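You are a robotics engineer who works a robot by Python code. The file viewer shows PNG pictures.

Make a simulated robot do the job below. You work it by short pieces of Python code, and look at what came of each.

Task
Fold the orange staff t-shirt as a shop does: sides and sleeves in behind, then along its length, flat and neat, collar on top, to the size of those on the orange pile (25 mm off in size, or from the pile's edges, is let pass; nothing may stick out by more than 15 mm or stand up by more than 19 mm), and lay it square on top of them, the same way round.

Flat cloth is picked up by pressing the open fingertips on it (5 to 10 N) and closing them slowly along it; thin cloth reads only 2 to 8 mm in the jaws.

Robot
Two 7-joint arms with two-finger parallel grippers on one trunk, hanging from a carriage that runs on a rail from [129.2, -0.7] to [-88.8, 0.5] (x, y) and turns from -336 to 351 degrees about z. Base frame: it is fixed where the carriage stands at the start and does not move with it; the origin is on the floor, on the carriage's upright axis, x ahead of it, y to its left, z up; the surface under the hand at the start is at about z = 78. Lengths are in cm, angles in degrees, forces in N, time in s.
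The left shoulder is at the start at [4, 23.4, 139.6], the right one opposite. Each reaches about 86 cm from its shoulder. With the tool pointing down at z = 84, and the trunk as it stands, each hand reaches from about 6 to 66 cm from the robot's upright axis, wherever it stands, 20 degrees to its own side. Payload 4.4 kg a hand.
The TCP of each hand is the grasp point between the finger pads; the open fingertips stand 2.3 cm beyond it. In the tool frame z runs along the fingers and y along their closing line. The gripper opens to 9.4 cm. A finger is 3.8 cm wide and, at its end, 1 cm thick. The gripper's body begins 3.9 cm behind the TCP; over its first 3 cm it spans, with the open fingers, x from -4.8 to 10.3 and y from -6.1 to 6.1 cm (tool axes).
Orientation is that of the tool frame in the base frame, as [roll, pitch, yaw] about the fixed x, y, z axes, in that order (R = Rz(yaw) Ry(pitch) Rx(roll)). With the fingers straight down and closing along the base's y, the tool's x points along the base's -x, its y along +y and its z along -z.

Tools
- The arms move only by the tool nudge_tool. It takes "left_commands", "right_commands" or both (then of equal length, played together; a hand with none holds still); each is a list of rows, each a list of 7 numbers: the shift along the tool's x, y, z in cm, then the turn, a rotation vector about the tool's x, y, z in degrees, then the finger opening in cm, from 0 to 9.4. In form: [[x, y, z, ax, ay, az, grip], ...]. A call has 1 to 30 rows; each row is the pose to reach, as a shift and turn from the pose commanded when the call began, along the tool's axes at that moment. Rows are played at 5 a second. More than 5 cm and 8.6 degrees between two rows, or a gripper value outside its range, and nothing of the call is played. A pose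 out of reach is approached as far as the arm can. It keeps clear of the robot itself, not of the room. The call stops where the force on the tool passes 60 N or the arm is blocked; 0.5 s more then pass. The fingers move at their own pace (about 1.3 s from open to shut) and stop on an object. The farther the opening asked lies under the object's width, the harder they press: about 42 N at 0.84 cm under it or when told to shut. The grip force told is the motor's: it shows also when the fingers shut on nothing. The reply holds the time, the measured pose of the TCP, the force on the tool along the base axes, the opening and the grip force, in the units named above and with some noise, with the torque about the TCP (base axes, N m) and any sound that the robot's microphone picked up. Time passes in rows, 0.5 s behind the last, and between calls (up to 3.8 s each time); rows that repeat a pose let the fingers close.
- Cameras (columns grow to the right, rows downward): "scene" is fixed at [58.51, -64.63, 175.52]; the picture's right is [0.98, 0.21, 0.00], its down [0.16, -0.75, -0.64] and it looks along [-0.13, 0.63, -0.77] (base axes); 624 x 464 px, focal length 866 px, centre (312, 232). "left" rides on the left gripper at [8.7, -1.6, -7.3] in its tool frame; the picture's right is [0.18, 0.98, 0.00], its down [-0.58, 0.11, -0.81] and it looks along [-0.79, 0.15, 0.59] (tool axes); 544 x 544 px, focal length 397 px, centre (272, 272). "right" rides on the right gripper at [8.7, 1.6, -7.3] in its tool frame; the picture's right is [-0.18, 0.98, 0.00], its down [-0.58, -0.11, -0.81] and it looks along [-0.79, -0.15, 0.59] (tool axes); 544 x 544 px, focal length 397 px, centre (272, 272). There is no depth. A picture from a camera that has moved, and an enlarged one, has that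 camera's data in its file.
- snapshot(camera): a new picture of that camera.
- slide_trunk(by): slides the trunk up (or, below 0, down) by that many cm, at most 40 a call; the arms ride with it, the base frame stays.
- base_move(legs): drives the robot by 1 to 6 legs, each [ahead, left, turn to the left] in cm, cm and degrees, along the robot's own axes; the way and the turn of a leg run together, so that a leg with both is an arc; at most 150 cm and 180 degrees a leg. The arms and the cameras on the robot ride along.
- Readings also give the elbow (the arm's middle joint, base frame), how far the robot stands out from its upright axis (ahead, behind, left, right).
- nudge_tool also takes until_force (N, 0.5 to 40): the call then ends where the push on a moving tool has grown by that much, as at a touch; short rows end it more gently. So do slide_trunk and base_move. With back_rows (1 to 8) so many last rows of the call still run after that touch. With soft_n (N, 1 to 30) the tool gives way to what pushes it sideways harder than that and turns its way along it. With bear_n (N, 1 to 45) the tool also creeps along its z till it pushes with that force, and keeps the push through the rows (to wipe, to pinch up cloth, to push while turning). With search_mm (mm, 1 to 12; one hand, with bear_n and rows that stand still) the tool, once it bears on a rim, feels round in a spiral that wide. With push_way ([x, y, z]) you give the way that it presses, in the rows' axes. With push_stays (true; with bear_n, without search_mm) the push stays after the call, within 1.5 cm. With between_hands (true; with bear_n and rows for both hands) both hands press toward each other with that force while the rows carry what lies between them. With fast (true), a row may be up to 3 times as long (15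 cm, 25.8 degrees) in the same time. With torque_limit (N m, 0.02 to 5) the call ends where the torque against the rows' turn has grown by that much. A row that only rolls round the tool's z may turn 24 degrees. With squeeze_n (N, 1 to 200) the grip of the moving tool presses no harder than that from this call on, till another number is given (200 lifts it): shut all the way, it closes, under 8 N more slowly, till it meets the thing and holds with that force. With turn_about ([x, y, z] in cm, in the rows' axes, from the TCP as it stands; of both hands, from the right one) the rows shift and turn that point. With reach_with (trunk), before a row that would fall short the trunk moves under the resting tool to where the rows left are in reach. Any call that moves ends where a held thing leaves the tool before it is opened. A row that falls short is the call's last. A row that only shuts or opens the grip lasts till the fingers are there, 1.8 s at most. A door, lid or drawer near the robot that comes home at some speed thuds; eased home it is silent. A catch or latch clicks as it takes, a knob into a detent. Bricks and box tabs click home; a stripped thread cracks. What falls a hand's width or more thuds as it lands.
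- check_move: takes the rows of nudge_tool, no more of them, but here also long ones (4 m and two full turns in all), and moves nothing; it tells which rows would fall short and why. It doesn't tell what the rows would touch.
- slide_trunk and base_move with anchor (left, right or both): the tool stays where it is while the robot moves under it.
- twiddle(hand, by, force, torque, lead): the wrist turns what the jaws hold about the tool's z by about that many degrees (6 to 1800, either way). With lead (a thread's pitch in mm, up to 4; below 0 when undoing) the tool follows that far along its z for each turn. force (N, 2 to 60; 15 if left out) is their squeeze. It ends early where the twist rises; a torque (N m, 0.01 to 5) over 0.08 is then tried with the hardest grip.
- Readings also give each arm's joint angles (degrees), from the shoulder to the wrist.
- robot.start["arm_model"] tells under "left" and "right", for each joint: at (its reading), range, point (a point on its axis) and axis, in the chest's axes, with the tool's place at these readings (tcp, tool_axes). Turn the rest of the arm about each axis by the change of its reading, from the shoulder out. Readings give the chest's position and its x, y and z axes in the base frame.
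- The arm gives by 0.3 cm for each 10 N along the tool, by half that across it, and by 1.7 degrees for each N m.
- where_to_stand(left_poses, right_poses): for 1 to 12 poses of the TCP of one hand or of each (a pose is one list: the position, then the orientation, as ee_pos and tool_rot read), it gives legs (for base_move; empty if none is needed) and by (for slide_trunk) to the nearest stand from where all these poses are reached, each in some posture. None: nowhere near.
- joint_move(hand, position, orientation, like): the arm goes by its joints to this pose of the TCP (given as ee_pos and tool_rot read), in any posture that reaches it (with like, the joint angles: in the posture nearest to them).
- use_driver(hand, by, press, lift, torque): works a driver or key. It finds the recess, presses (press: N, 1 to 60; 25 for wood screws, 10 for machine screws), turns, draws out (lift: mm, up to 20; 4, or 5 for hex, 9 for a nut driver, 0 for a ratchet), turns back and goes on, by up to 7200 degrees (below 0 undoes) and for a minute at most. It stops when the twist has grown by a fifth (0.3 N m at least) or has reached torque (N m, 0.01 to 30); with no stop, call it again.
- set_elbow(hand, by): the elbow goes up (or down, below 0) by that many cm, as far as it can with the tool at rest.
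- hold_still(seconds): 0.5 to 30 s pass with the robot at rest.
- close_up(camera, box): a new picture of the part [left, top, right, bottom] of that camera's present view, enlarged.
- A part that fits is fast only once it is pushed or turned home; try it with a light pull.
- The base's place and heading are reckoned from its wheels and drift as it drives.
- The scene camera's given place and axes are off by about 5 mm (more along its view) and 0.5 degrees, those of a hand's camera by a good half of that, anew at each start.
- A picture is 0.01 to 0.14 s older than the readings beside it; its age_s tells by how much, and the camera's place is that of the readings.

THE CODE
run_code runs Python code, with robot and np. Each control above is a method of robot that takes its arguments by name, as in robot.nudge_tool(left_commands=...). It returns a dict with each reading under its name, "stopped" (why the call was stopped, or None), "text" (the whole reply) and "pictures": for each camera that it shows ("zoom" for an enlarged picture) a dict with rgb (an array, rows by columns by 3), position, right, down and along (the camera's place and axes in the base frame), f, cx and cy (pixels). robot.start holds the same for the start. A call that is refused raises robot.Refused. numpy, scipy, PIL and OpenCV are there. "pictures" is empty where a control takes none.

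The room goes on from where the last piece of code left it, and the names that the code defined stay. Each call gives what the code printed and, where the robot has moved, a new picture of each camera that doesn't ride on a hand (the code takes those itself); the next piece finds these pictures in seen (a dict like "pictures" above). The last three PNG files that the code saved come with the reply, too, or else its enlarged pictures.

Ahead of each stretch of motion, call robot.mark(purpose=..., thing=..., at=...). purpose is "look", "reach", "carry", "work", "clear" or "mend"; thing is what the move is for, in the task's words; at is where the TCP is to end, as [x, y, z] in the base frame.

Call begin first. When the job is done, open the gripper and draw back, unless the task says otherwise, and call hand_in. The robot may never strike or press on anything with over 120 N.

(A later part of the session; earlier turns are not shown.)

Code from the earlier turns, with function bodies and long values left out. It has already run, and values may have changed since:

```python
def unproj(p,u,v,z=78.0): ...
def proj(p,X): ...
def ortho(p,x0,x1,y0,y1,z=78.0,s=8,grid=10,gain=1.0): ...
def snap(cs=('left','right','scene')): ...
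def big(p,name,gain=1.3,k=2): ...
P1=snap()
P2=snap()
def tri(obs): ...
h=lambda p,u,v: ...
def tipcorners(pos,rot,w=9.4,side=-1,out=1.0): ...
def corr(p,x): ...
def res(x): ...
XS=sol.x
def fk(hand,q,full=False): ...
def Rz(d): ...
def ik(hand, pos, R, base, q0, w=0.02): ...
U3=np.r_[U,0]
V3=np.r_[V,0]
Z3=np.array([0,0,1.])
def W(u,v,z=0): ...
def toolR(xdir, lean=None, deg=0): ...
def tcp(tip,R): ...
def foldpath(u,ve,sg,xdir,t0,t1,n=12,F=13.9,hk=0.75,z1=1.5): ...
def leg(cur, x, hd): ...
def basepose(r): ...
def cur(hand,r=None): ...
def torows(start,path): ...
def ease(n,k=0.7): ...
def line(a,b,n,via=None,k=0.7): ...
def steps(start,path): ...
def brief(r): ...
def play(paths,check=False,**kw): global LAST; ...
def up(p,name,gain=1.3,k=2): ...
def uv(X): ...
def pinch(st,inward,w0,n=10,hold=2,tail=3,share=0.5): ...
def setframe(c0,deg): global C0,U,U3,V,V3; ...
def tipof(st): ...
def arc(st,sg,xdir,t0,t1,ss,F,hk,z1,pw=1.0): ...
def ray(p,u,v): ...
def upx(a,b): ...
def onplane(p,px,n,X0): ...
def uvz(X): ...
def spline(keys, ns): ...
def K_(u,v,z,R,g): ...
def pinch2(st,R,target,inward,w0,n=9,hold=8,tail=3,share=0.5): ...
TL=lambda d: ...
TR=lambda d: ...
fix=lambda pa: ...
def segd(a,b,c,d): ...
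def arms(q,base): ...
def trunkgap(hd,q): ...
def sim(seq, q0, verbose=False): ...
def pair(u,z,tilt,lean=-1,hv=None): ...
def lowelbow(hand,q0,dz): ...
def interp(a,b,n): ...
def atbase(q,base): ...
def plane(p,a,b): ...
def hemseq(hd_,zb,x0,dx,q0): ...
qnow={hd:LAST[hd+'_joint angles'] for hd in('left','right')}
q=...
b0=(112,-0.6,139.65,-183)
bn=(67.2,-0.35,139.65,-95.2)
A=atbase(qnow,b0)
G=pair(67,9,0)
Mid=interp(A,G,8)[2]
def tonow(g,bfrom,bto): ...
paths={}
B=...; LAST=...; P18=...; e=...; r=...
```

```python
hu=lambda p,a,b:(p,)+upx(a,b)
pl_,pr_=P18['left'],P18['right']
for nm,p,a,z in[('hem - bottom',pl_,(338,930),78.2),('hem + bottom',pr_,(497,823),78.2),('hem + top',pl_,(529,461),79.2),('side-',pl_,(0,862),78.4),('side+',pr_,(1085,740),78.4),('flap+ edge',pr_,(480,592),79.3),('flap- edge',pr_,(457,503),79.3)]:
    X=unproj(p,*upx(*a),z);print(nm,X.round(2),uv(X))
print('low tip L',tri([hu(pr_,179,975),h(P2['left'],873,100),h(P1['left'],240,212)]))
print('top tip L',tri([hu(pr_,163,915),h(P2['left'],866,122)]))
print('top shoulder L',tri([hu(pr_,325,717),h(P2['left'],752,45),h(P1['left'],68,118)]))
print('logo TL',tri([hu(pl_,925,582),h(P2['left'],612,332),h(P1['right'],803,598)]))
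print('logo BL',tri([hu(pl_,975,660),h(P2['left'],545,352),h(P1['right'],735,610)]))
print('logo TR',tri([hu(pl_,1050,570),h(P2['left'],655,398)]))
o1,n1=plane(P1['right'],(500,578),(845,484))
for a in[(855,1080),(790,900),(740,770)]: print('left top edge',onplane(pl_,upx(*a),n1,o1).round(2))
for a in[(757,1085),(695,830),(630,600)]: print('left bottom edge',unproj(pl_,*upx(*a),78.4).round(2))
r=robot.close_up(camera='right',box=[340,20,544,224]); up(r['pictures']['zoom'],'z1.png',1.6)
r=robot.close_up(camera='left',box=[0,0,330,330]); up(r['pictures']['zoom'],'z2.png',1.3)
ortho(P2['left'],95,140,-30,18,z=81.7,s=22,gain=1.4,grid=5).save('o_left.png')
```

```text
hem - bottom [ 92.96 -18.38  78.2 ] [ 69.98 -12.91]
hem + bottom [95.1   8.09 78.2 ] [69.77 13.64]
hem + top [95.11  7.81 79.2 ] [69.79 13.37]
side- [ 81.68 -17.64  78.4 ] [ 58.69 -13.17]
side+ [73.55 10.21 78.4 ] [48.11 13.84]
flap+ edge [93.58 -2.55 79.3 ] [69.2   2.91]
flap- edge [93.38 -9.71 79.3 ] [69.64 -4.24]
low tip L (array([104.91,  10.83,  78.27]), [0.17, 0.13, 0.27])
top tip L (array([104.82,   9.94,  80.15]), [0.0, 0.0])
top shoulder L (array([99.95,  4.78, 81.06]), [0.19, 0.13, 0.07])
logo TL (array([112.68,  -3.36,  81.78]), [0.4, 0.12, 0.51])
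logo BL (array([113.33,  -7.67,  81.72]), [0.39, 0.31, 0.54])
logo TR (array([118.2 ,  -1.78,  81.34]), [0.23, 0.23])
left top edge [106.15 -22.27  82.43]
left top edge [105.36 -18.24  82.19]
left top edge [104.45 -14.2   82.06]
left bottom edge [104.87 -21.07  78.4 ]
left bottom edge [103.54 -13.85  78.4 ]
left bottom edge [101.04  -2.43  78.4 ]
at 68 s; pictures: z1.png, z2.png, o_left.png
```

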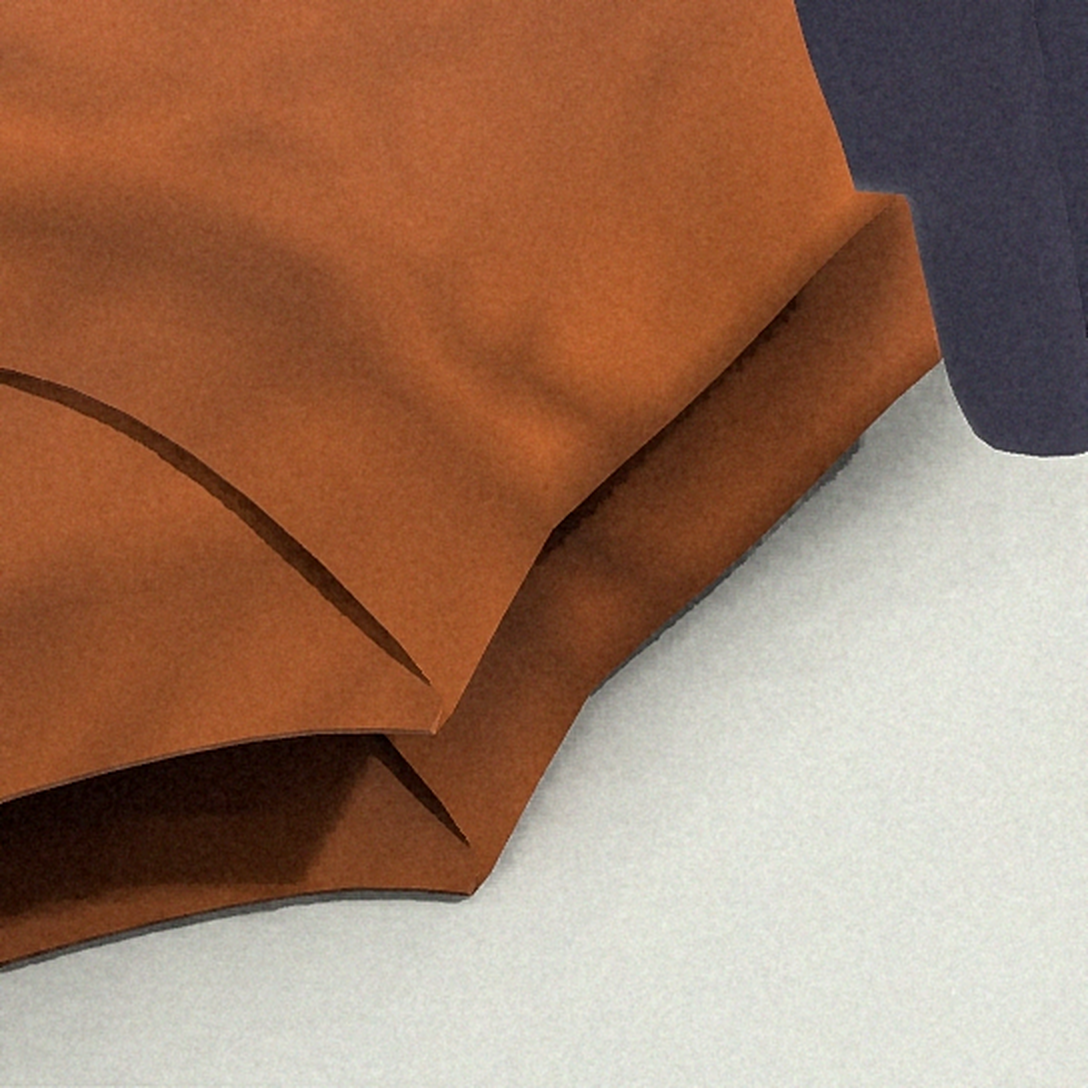

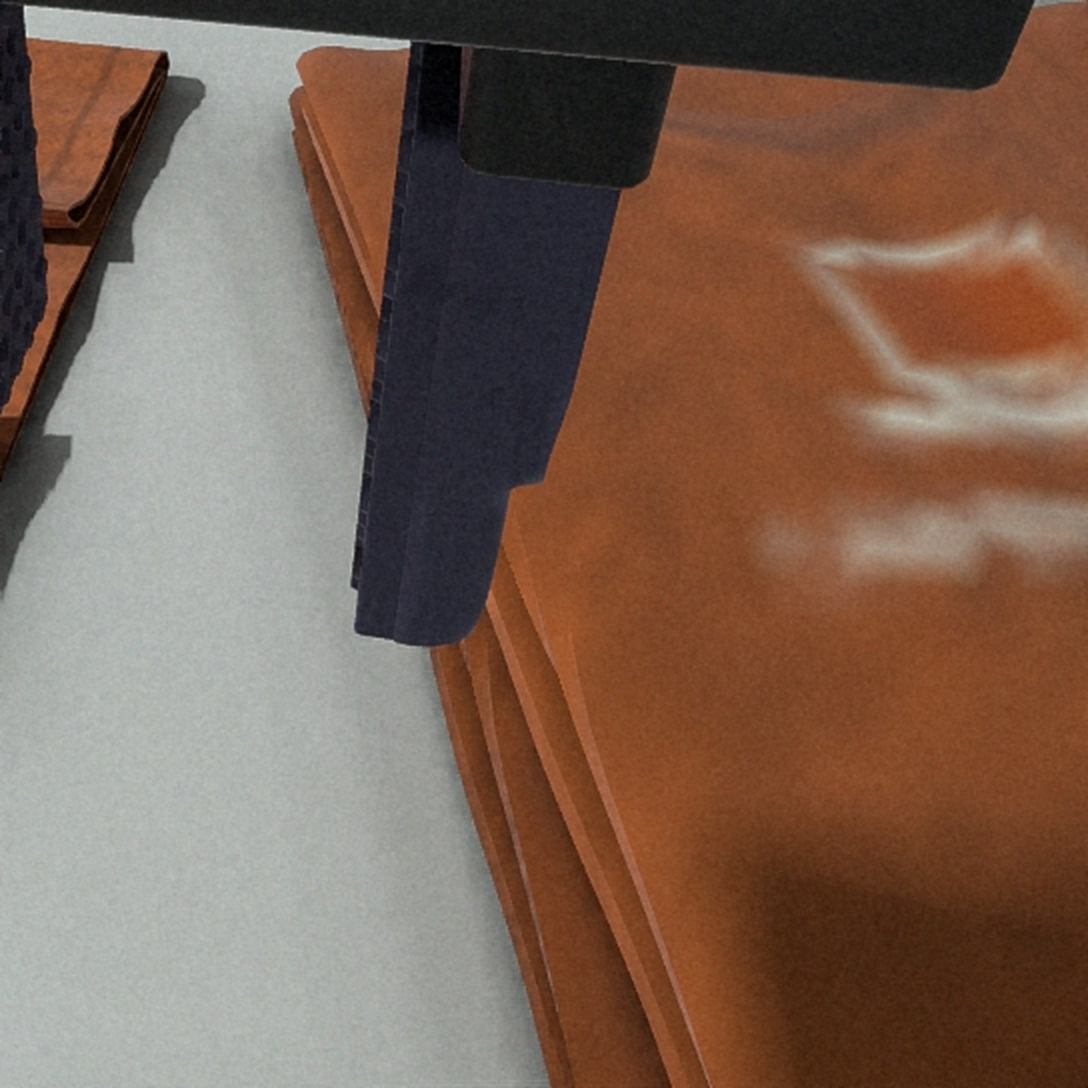

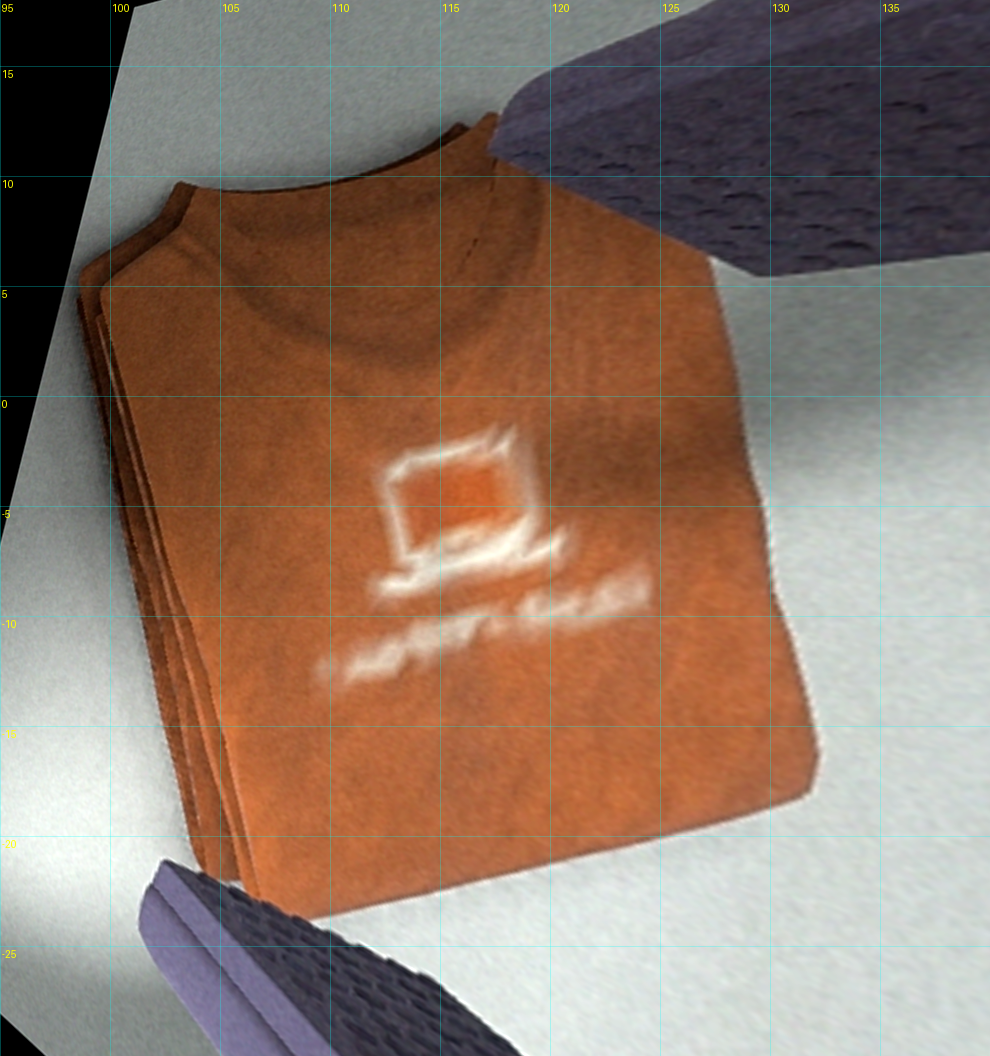

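```python
VC=0.3
G=pair(66.8,2.1,0)
paths={hd:line(cur(hd,LAST),(G[hd][0],G[hd][1],4.0),9,via=G[hd][0]+Z3*7) for hd in('left','right')}
r=play(paths,check=True)
if 'every row' in r['text']:
    robot.mark(purpose="reach",thing="hem of the orange t-shirt",at=[float(a) for a in G['right'][0].round(1)])
    r=play(paths)
    P19=snap(('left','right'))
    up(P19['left'],'left.png');up(P19['right'],'right.png')
```

```text
left steps (np.float64(2.76), np.float64(0.23))
right steps (np.float64(2.78), np.float64(0.19))
every row is in reach
left steps (np.float64(2.76), np.float64(0.23))
right steps (np.float64(2.78), np.float64(0.19))
t 70.4 stopped None
left [90.23, -13.9, 82.32] [-179.7, -0.1, -95.0] F [-0.2, 1.4, 0.4] w 3.91 gf 0.1 q [7.5, 36.6, -71.0, 110.3, 19.0, -78.2, -21.9] el [100.2, -43.5, 108.2]
right [91.8, 4.04, 82.36] [179.8, 0.1, 85.1] F [1.0, -1.3, -0.9] w 3.85 gf 0.1 q [-20.0, 0.5, -34.5, 103.5, -10.6, -86.7, -54.7] el [119.3, 20.9, 103.5]
["left joints allow a turn about the tool's z of: [210.0, -200.0]", "right joints allow a turn about the tool's z of: [30.0, -220.0]"]
at 70 s; pictures: scene, left.png, right.png
```

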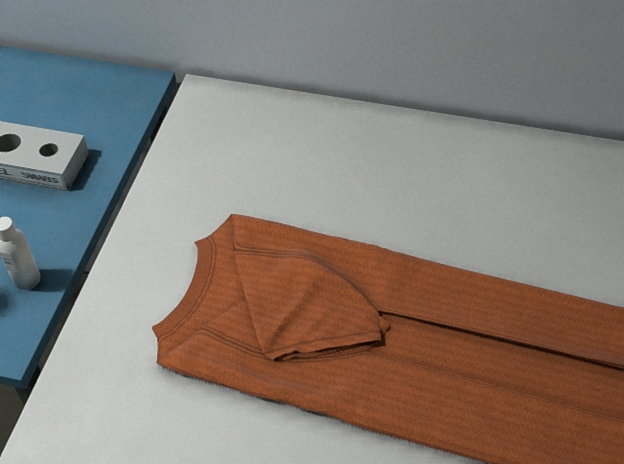

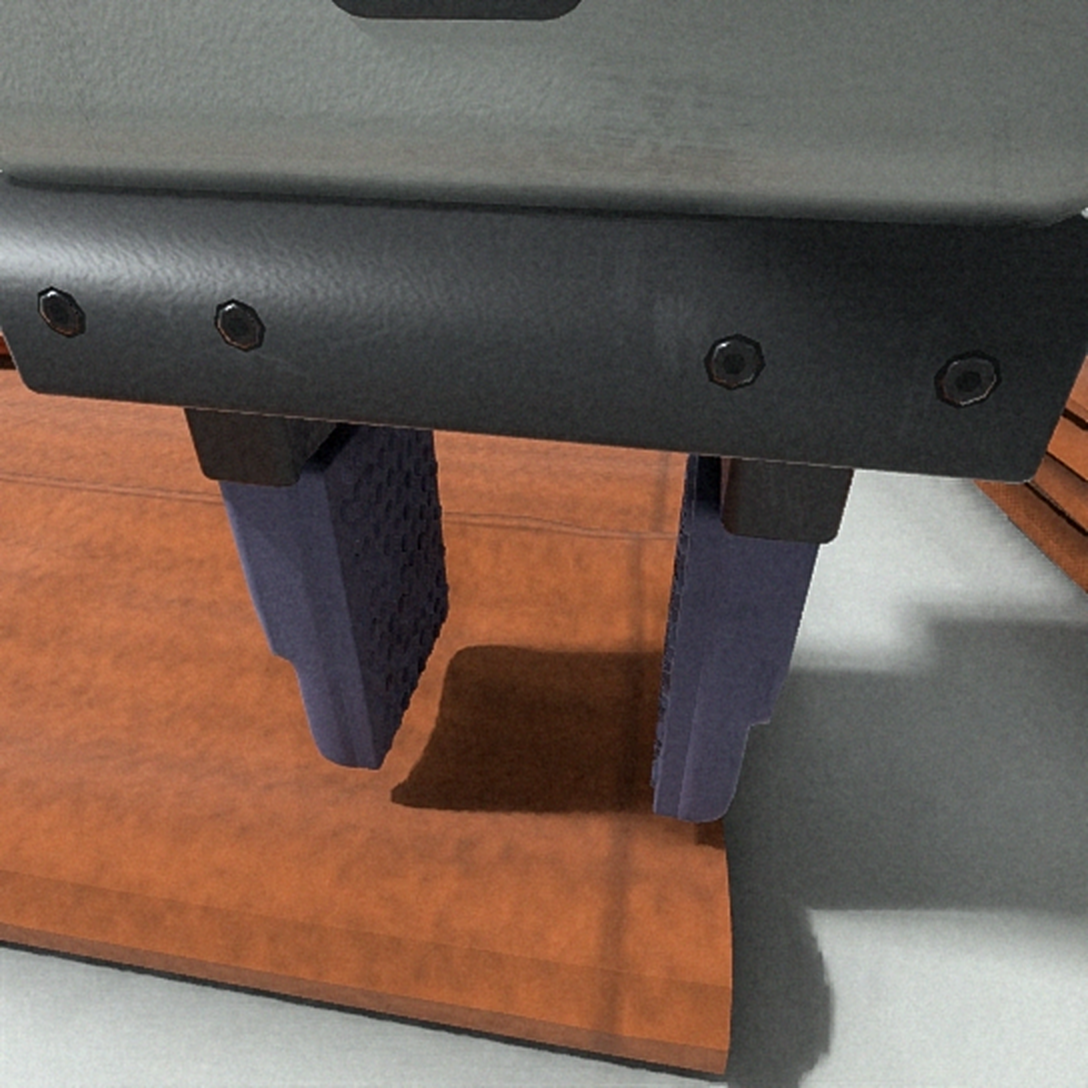

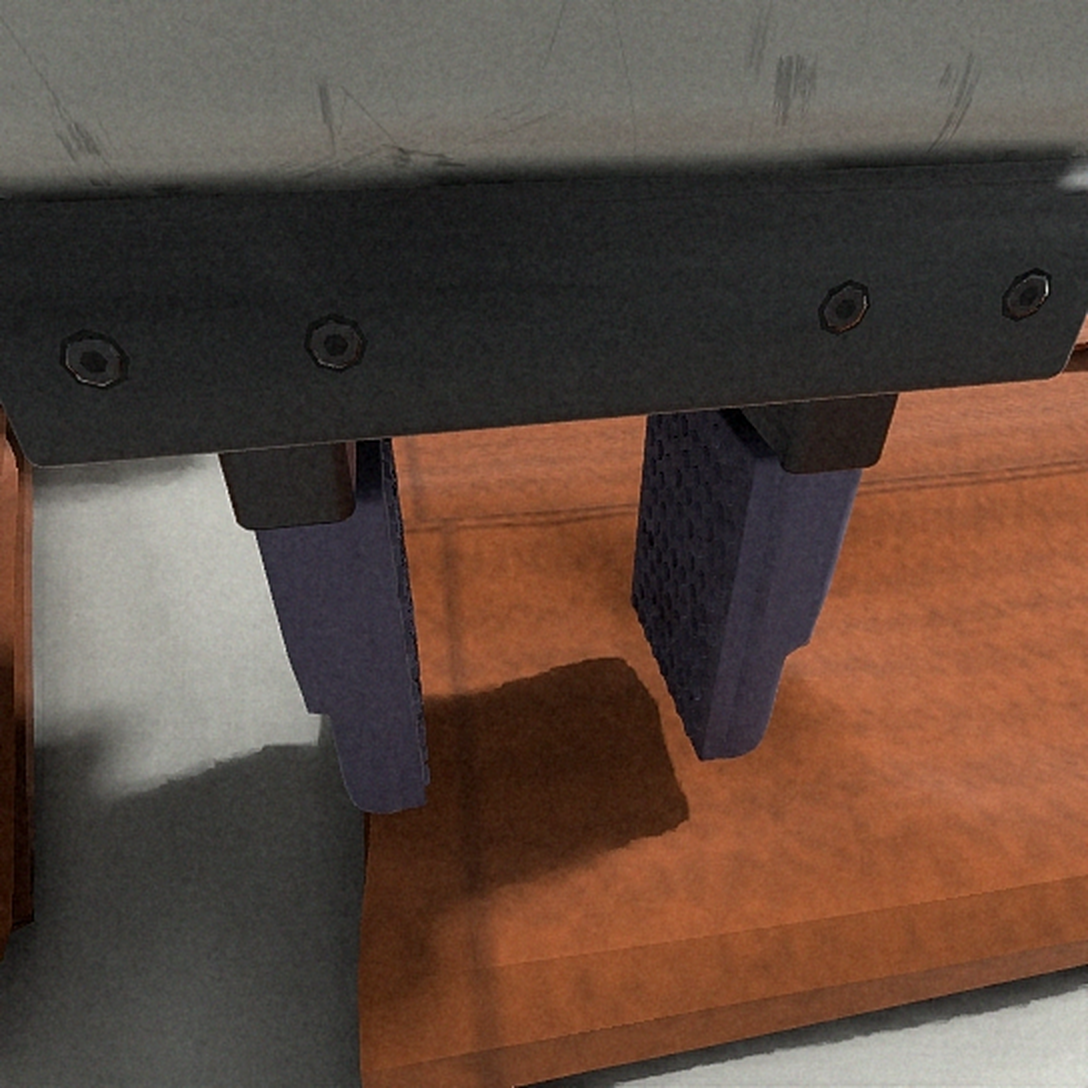

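```python
sl,sr=cur('left',LAST),cur('right',LAST)
robot.mark(purpose="reach",thing="hem of the orange t-shirt",at=[float(a) for a in pair(65,0.5,0)['right'][0].round(1)])
r=play({'left':pinch2(sl,G['left'][1],G['left'][0],-U3,4.0,n=10,hold=10,tail=4,share=0.57),'right':pinch2(sr,G['right'][1],G['right'][0],-U3,4.0,n=10,hold=10,tail=4,share=0.57)},bear_n=7)
P20=snap()
up(P20['left'],'left.png');up(P20['right'],'right.png')
ortho(corr(P20['scene'],XS),15,90,-30,50,z=78.8,s=12,gain=1.2).save('o_scene.png')
print(uvz(tipof(cur('left',LAST))),uvz(tipof(cur('right',LAST))))
```

```text
left steps (np.float64(0.23), np.float64(0.33))
right steps (np.float64(0.23), np.float64(0.3))
t 80.3 stopped None
left [88.24, -13.64, 80.77] [179.8, 0.3, -95.3] F [2.2, -0.5, 9.7] w 0.44 gf 41.7 q [9.1, 35.0, -70.5, 105.6, 20.3, -75.4, -24.1] el [99.2, -42.5, 107.8]
right [89.9, 4.1, 80.83] [-179.9, 0.1, 84.7] F [3.0, 0.4, 7.0] w 0.75 gf 18.2 q [-17.0, 0.0, -33.7, 99.0, -9.5, -84.7, -54.5] el [117.4, 20.7, 103.1]
["left joints allow a turn about the tool's z of: [200.0, -200.0]", "right joints allow a turn about the tool's z of: [30.0, -210.0]"]
[64.85 -8.6   0.47] [64.93  9.21  0.53]
at 81 s; pictures: scene, left.png, right.png, o_scene.png
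```

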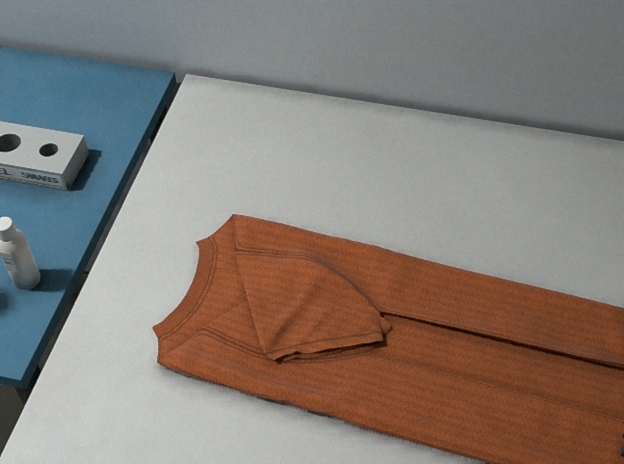

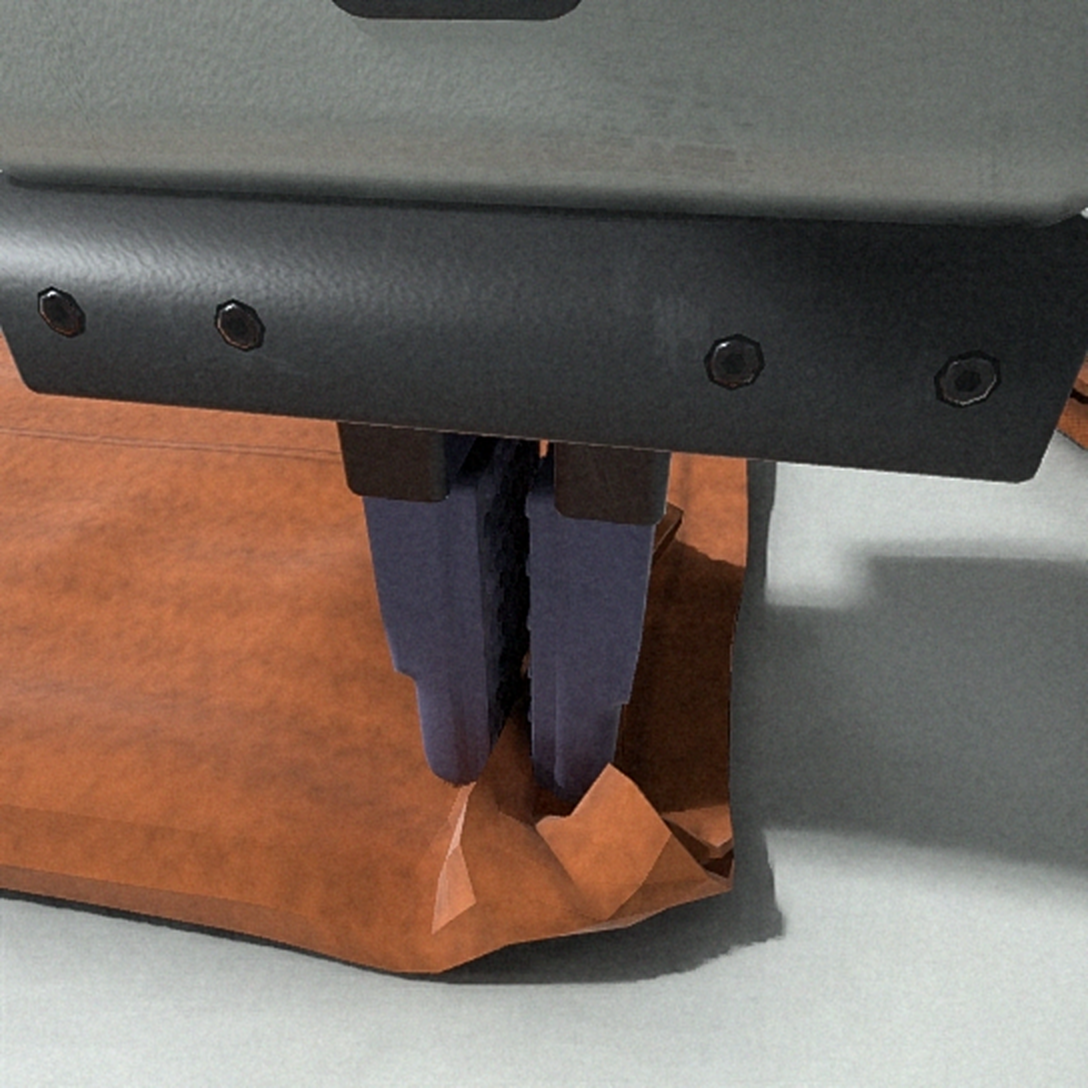

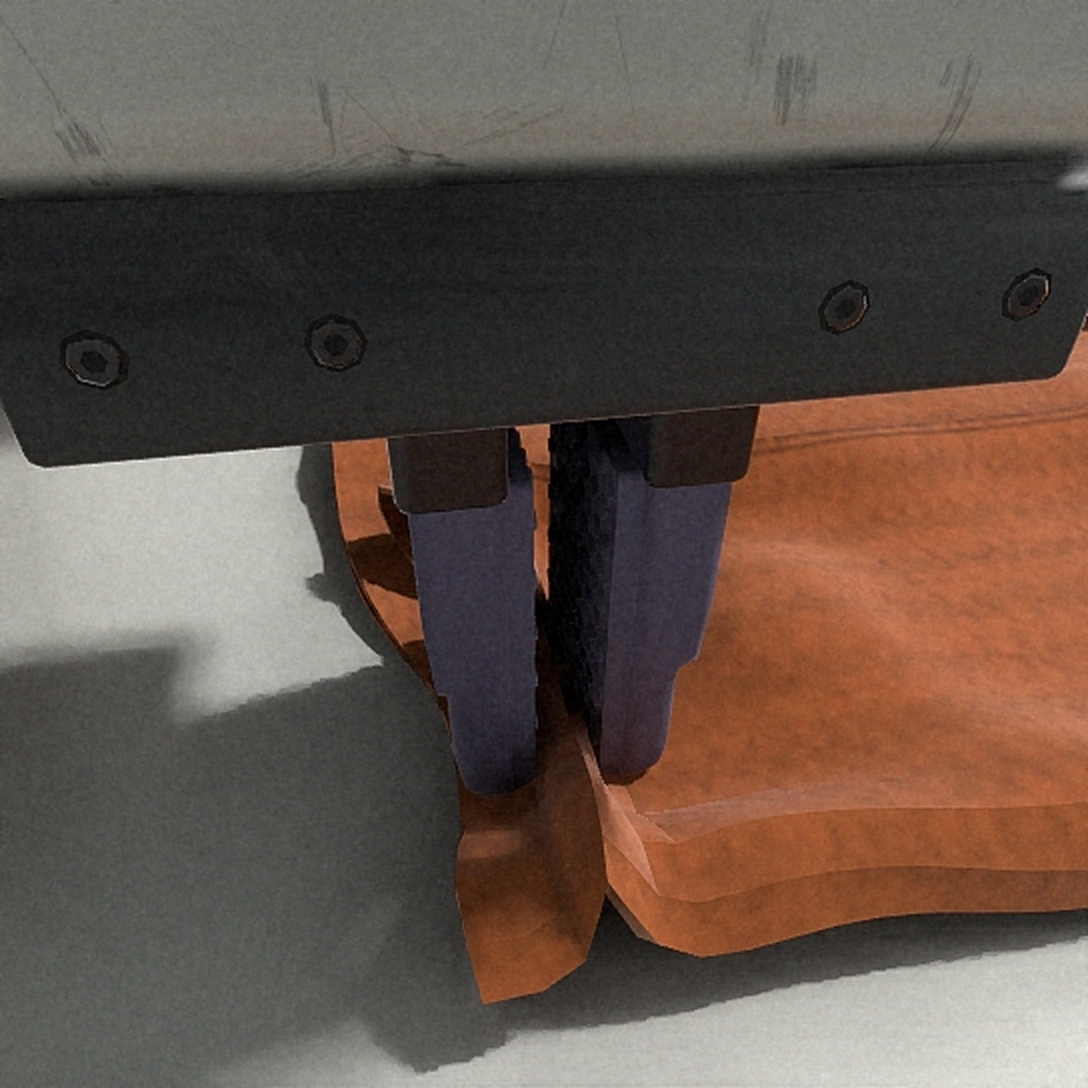

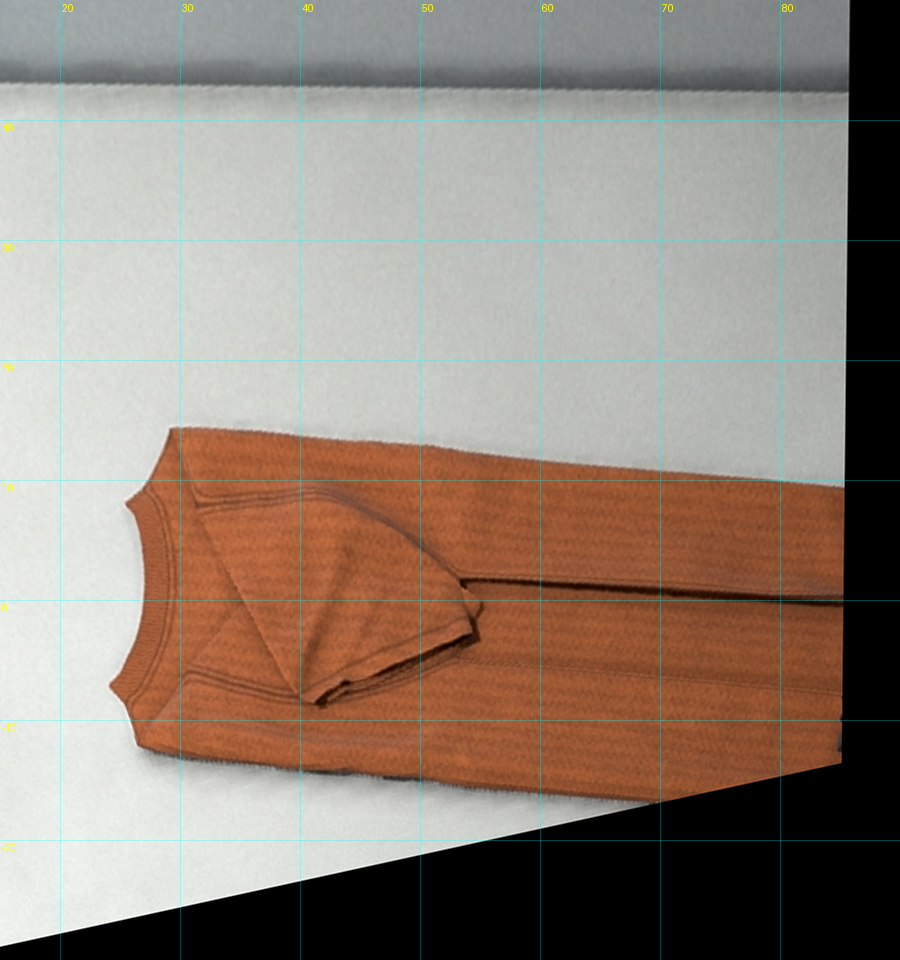

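```python
sl=cur('left',LAST)
Rt=toolR(-V3,U3,5.5)
g1=K_(66.2,-8.7,1.9,toolR(-V3,U3,3),3.0);g2=K_(67.35,-8.9,1.3,Rt,5.0)
pl=spline([(sl[0],sl[1],1.3),g1,g2],[4,5])
robot.mark(purpose="mend",thing="left hem corner of the orange t-shirt, gripped anew with all layers",at=[float(a) for a in g2[0].round(1)])
r=play({'left':pl})
P21=snap(('left',))
up(P21['left'],'left.png')
```

```text
left steps (np.float64(0.69), np.float64(0.93))
t 82.9 stopped None
left [90.87, -14.26, 81.35] [174.3, -0.1, -95.2] F [-1.0, -0.3, -0.6] w 4.86 gf 0.0 q [5.0, 37.2, -72.0, 110.1, 10.5, -74.3, -19.4] el [101.6, -43.9, 108.2]
right [89.83, 4.14, 80.84] [-179.8, 0.1, 84.7] F [1.2, -1.2, 6.5] w 0.75 gf 18.2 q [-17.0, 0.0, -33.7, 99.0, -9.4, -84.7, -54.6] el [117.4, 20.7, 103.0]
["left joints allow a turn about the tool's z of: [210.0, -200.0]"]
at 83 s; pictures: scene, left.png
```

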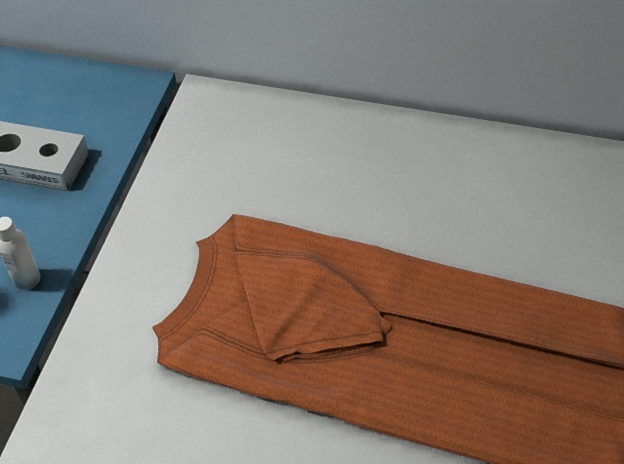

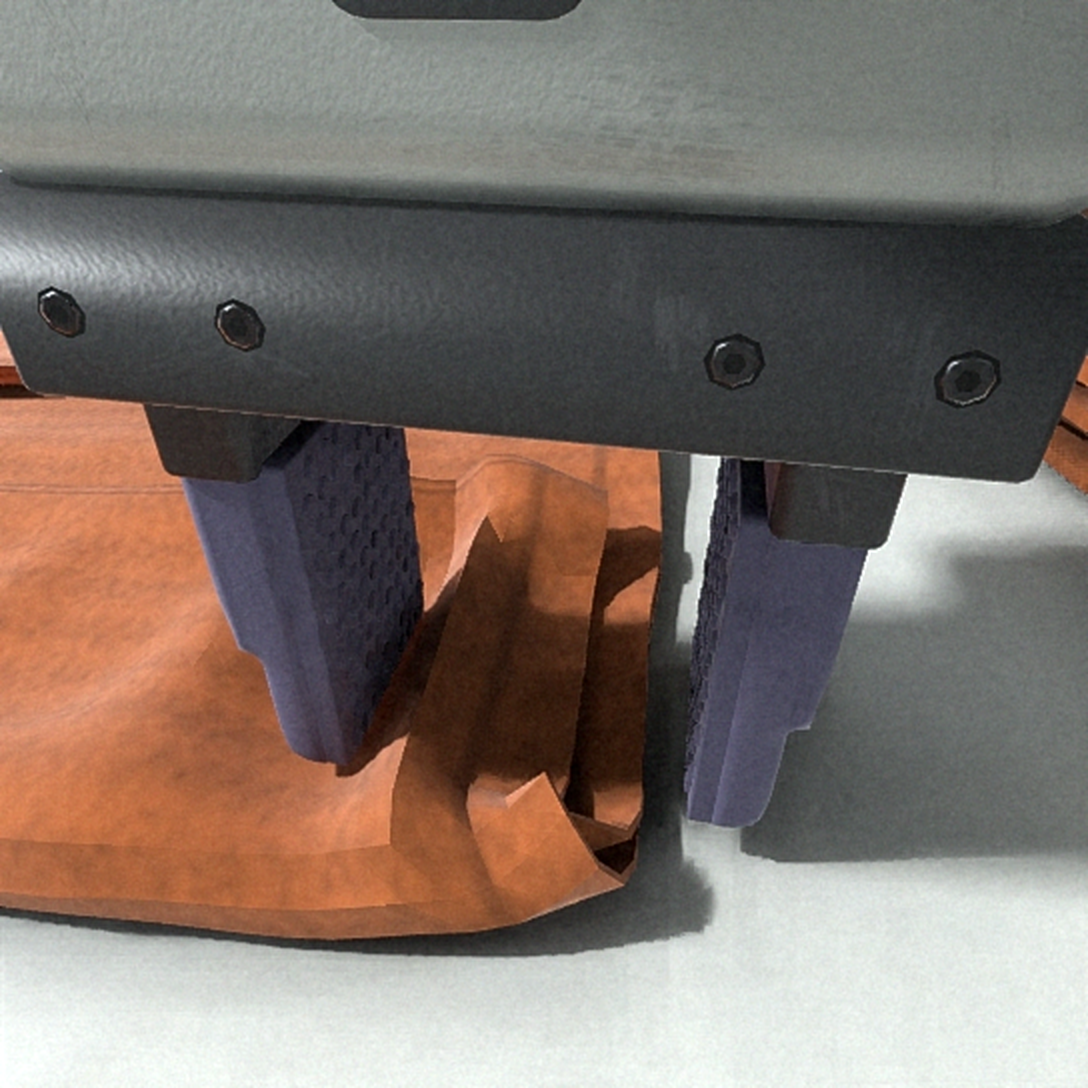

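```python
def pinch3(u,v,z,xdir,out,w0,t0,t1,n=11,hold=7,tail=4,share=0.55,wend=0.8):
    # 'out' points from the inner to the outer finger; the wrist leans that way
    c=W(u,v,z);rows=[];R=toolR(xdir,out,t0)
    rows+=[(tcp(c,R),R,w0)]*hold
    ws=list(np.linspace(w0,0,n+1)[1:])+[0]*tail;prev=w0
    for w in ws:
        d=w0-max(prev,wend);R=toolR(xdir,out,t0+(t1-t0)*d/(w0-wend))
        rows.append((tcp(c-out*share*d,R),R,w));prev=w
    return rows
t=uvz(tipof(cur('left',LAST)));print(t)
robot.mark(purpose="mend",thing="left hem corner of the orange t-shirt, gripped anew with all layers",at=[float(a) for a in pair(65,0.5,0)['left'][0].round(1)])
r=play({'left':pinch3(67.2,-8.9,t[2],-V3,U3,4.9,5.5,8.5)},bear_n=7)
P22=snap(('left',))
up(P22['left'],'left.png')
print(uvz(tipof(cur('left',LAST))))
```

```text
[67.31 -9.    1.06]
left steps (np.float64(0.23), np.float64(0.33))
t 87.7 stopped None
left [88.54, -13.9, 80.62] [171.8, 0.0, -95.1] F [3.3, 1.5, 5.4] w 0.75 gf 19.4 q [6.4, 35.9, -71.3, 107.2, 9.5, -72.2, -20.0] el [100.8, -43.1, 107.9]
right [89.8, 4.13, 80.84] [-179.8, 0.1, 84.7] F [2.6, -0.3, 7.5] w 0.75 gf 18.6 q [-17.0, 0.0, -33.7, 99.0, -9.5, -84.6, -54.6] el [117.4, 20.7, 103.0]
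["left joints allow a turn about the tool's z of: [210.0, -190.0]"]
[64.86 -8.84  0.34]
at 88 s; pictures: scene, left.png
```

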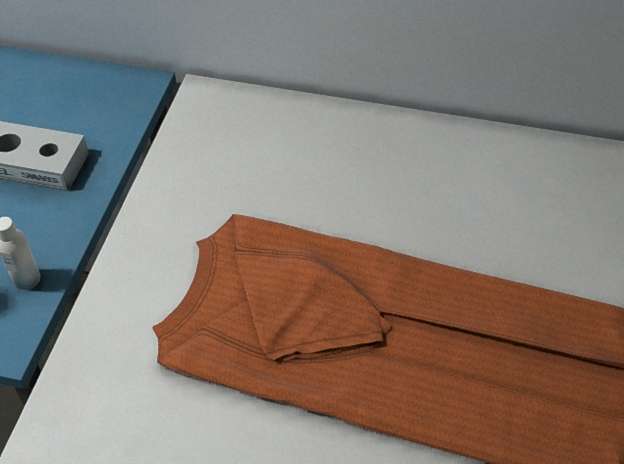

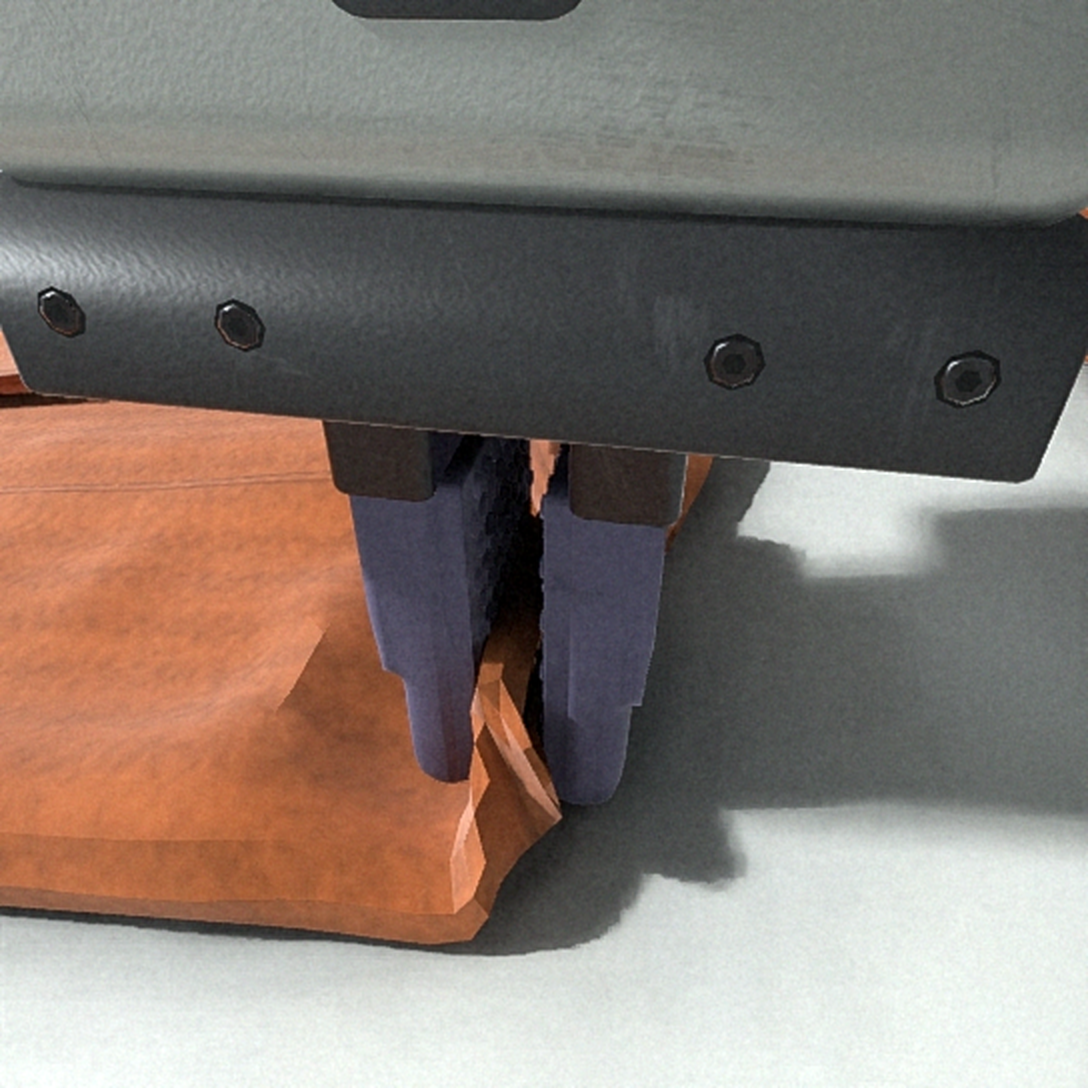

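```python
sl,sr=cur('left',LAST),cur('right',LAST)
def pair2(u,z,tilt,vl,vr,g=0.0,lean=-1):
    out={}
    for hd,sg,v in(('left',-1,vl),('right',1,vr)):
        out[hd]=K_(u,v,z,toolR(sg*V3,lean*U3,tilt),g)
    return out
vl,vr=-8.84,9.21
k1=pair2(62.0,7,-4,vl+0.6,vr+0.6);k2=pair2(55.2,17.5,0,vl+2.3,vr+2.3)
paths={hd:spline([(s[0],s[1],0),k1[hd],k2[hd]],[6,8]) for hd,s in(('left',sl),('right',sr))}
r=play(paths,check=True)
if 'every row' in r['text']:
    robot.mark(purpose="work",thing="fold the hem of the orange t-shirt up to the collar",at=[float(a) for a in k2['right'][0].round(1)])
    r=play(paths)
    P23=snap()
    up(P23['left'],'left.png');up(P23['right'],'right.png')
```

```text
left steps (np.float64(2.1), np.float64(0.93))
right steps (np.float64(2.11), np.float64(0.92))
every row is in reach
left steps (np.float64(2.1), np.float64(0.93))
right steps (np.float64(2.11), np.float64(0.92))
t 90.9 stopped None
left [78.82, -10.83, 97.63] [179.9, 0.2, -94.9] F [-0.5, 0.7, -0.4] w 0.74 gf 18.2 q [23.1, 32.7, -60.9, 121.4, 36.6, -101.1, -23.8] el [91.1, -40.9, 109.9]
right [80.29, 7.22, 97.69] [-179.8, -0.2, 85.0] F [0.9, -1.0, -0.6] w 0.75 gf 18.4 q [-6.7, -9.9, -23.4, 117.9, -13.3, -114.9, -71.2] el [110.1, 15.2, 102.9]
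["left joints allow a turn about the tool's z of: [200.0, -230.0]", "right joints allow a turn about the tool's z of: [0.0, -100.0]"]
at 91 s; pictures: scene, left.png, right.png
```

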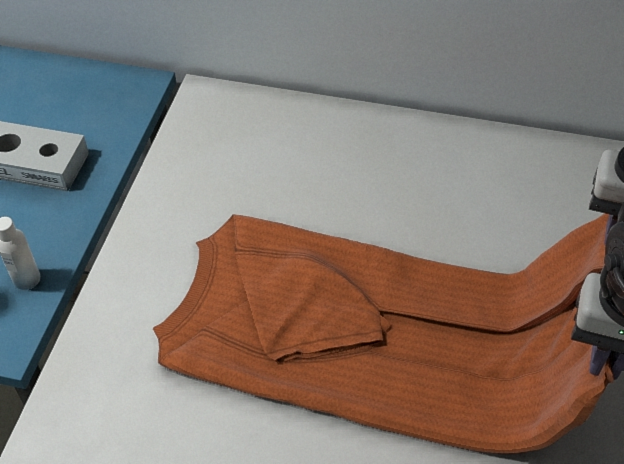

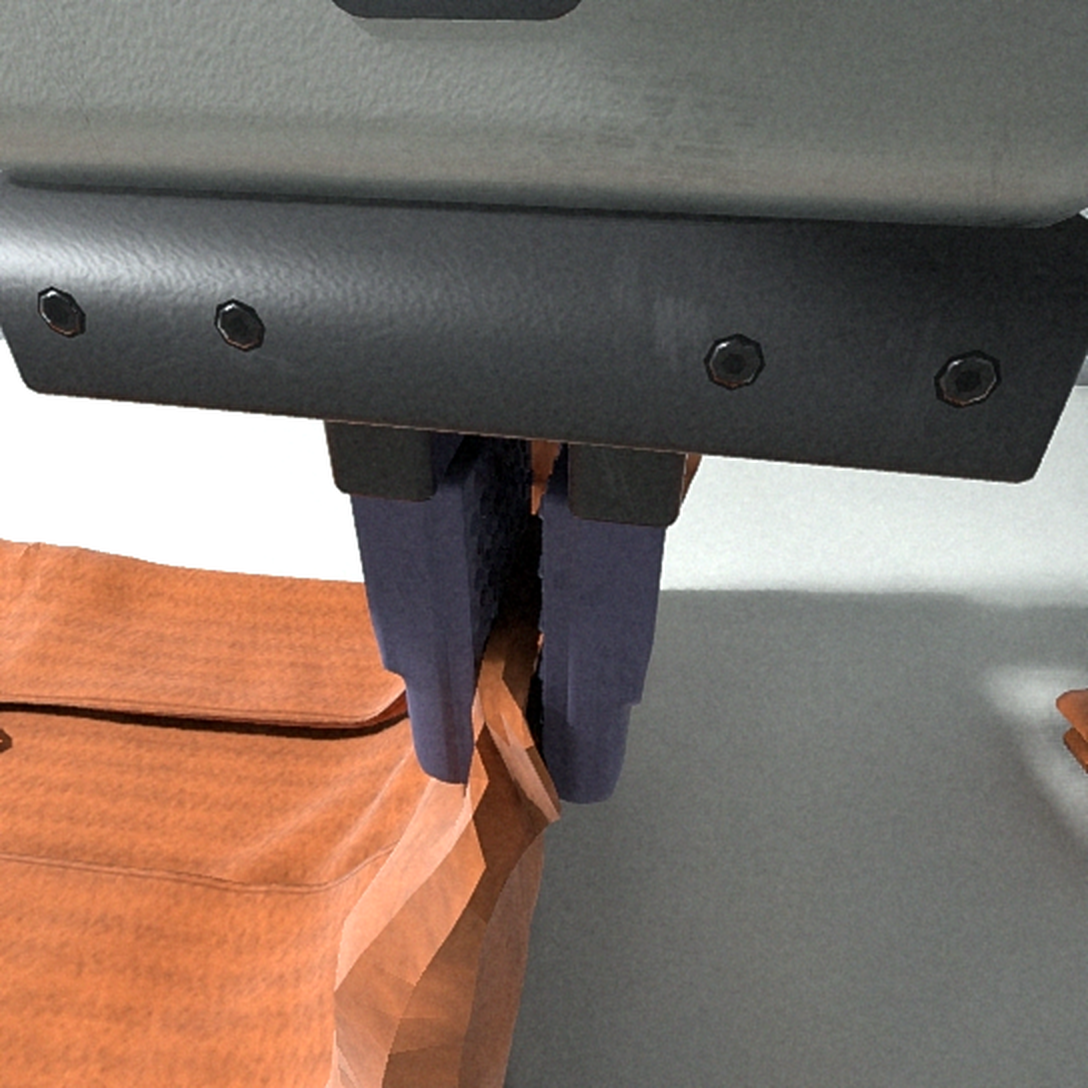

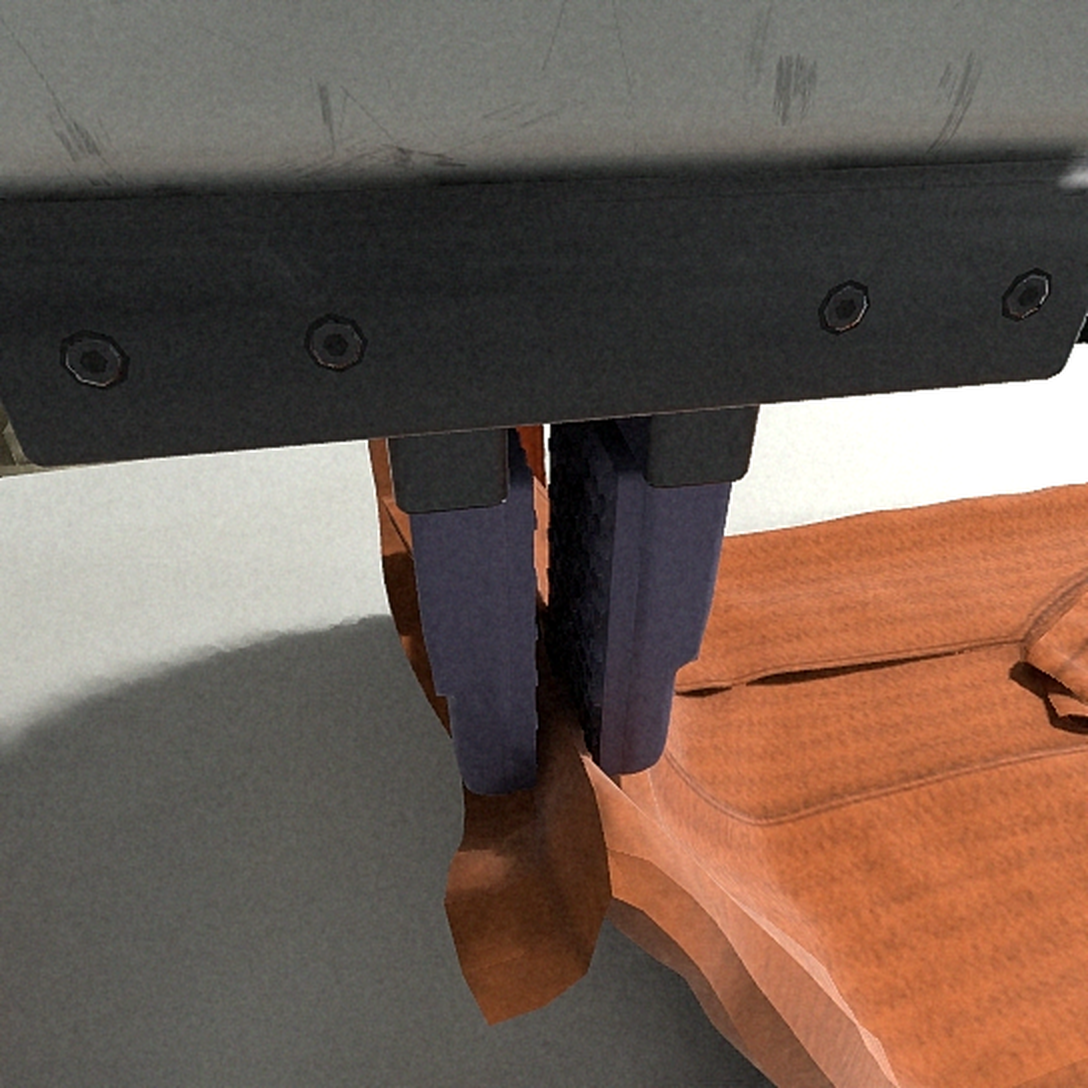

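```python
B=basepose(LAST);L=leg(B,B[0]-34.0,B[2]);print(B,L)
robot.mark(purpose="work",thing="fold the hem of the orange t-shirt up to the collar",at=[46.3,7.4,97.7])
r=robot.base_move(legs=[L],until_force=25);LAST=r;brief(r);print(basepose(r))
P24=snap()
up(P24['left'],'left.png');up(P24['right'],'right.png')
ortho(corr(P24['scene'],XS),15,90,-30,50,z=78.8,s=12,gain=1.2).save('o_scene.png')
print(uvz(tipof(cur('left',LAST))),uvz(tipof(cur('right',LAST))))
```

```text
(111.72, -0.67, np.float64(176.8068208145948)) [33.95762807666289, 1.7071802503063533, 0.0]
t 98.6 stopped None
left [44.36, -10.49, 97.58] [179.9, 0.2, -94.9] F [-0.5, 1.1, 0.0] w 0.74 gf 19.0 q [23.2, 32.7, -60.9, 121.3, 36.6, -101.0, -23.8] el [56.7, -40.7, 109.9]
right [45.94, 7.56, 97.65] [-179.8, -0.3, 84.9] F [2.2, -1.0, -1.6] w 0.75 gf 18.1 q [-6.8, -9.8, -23.5, 118.0, -13.3, -114.9, -71.1] el [75.7, 15.6, 102.9]
(77.3, -0.37, np.float64(176.8068208145948))
[20.87 -9.36 17.28] [20.84  8.76 17.35]
at 99 s; pictures: scene, left.png, right.png, o_scene.png
```

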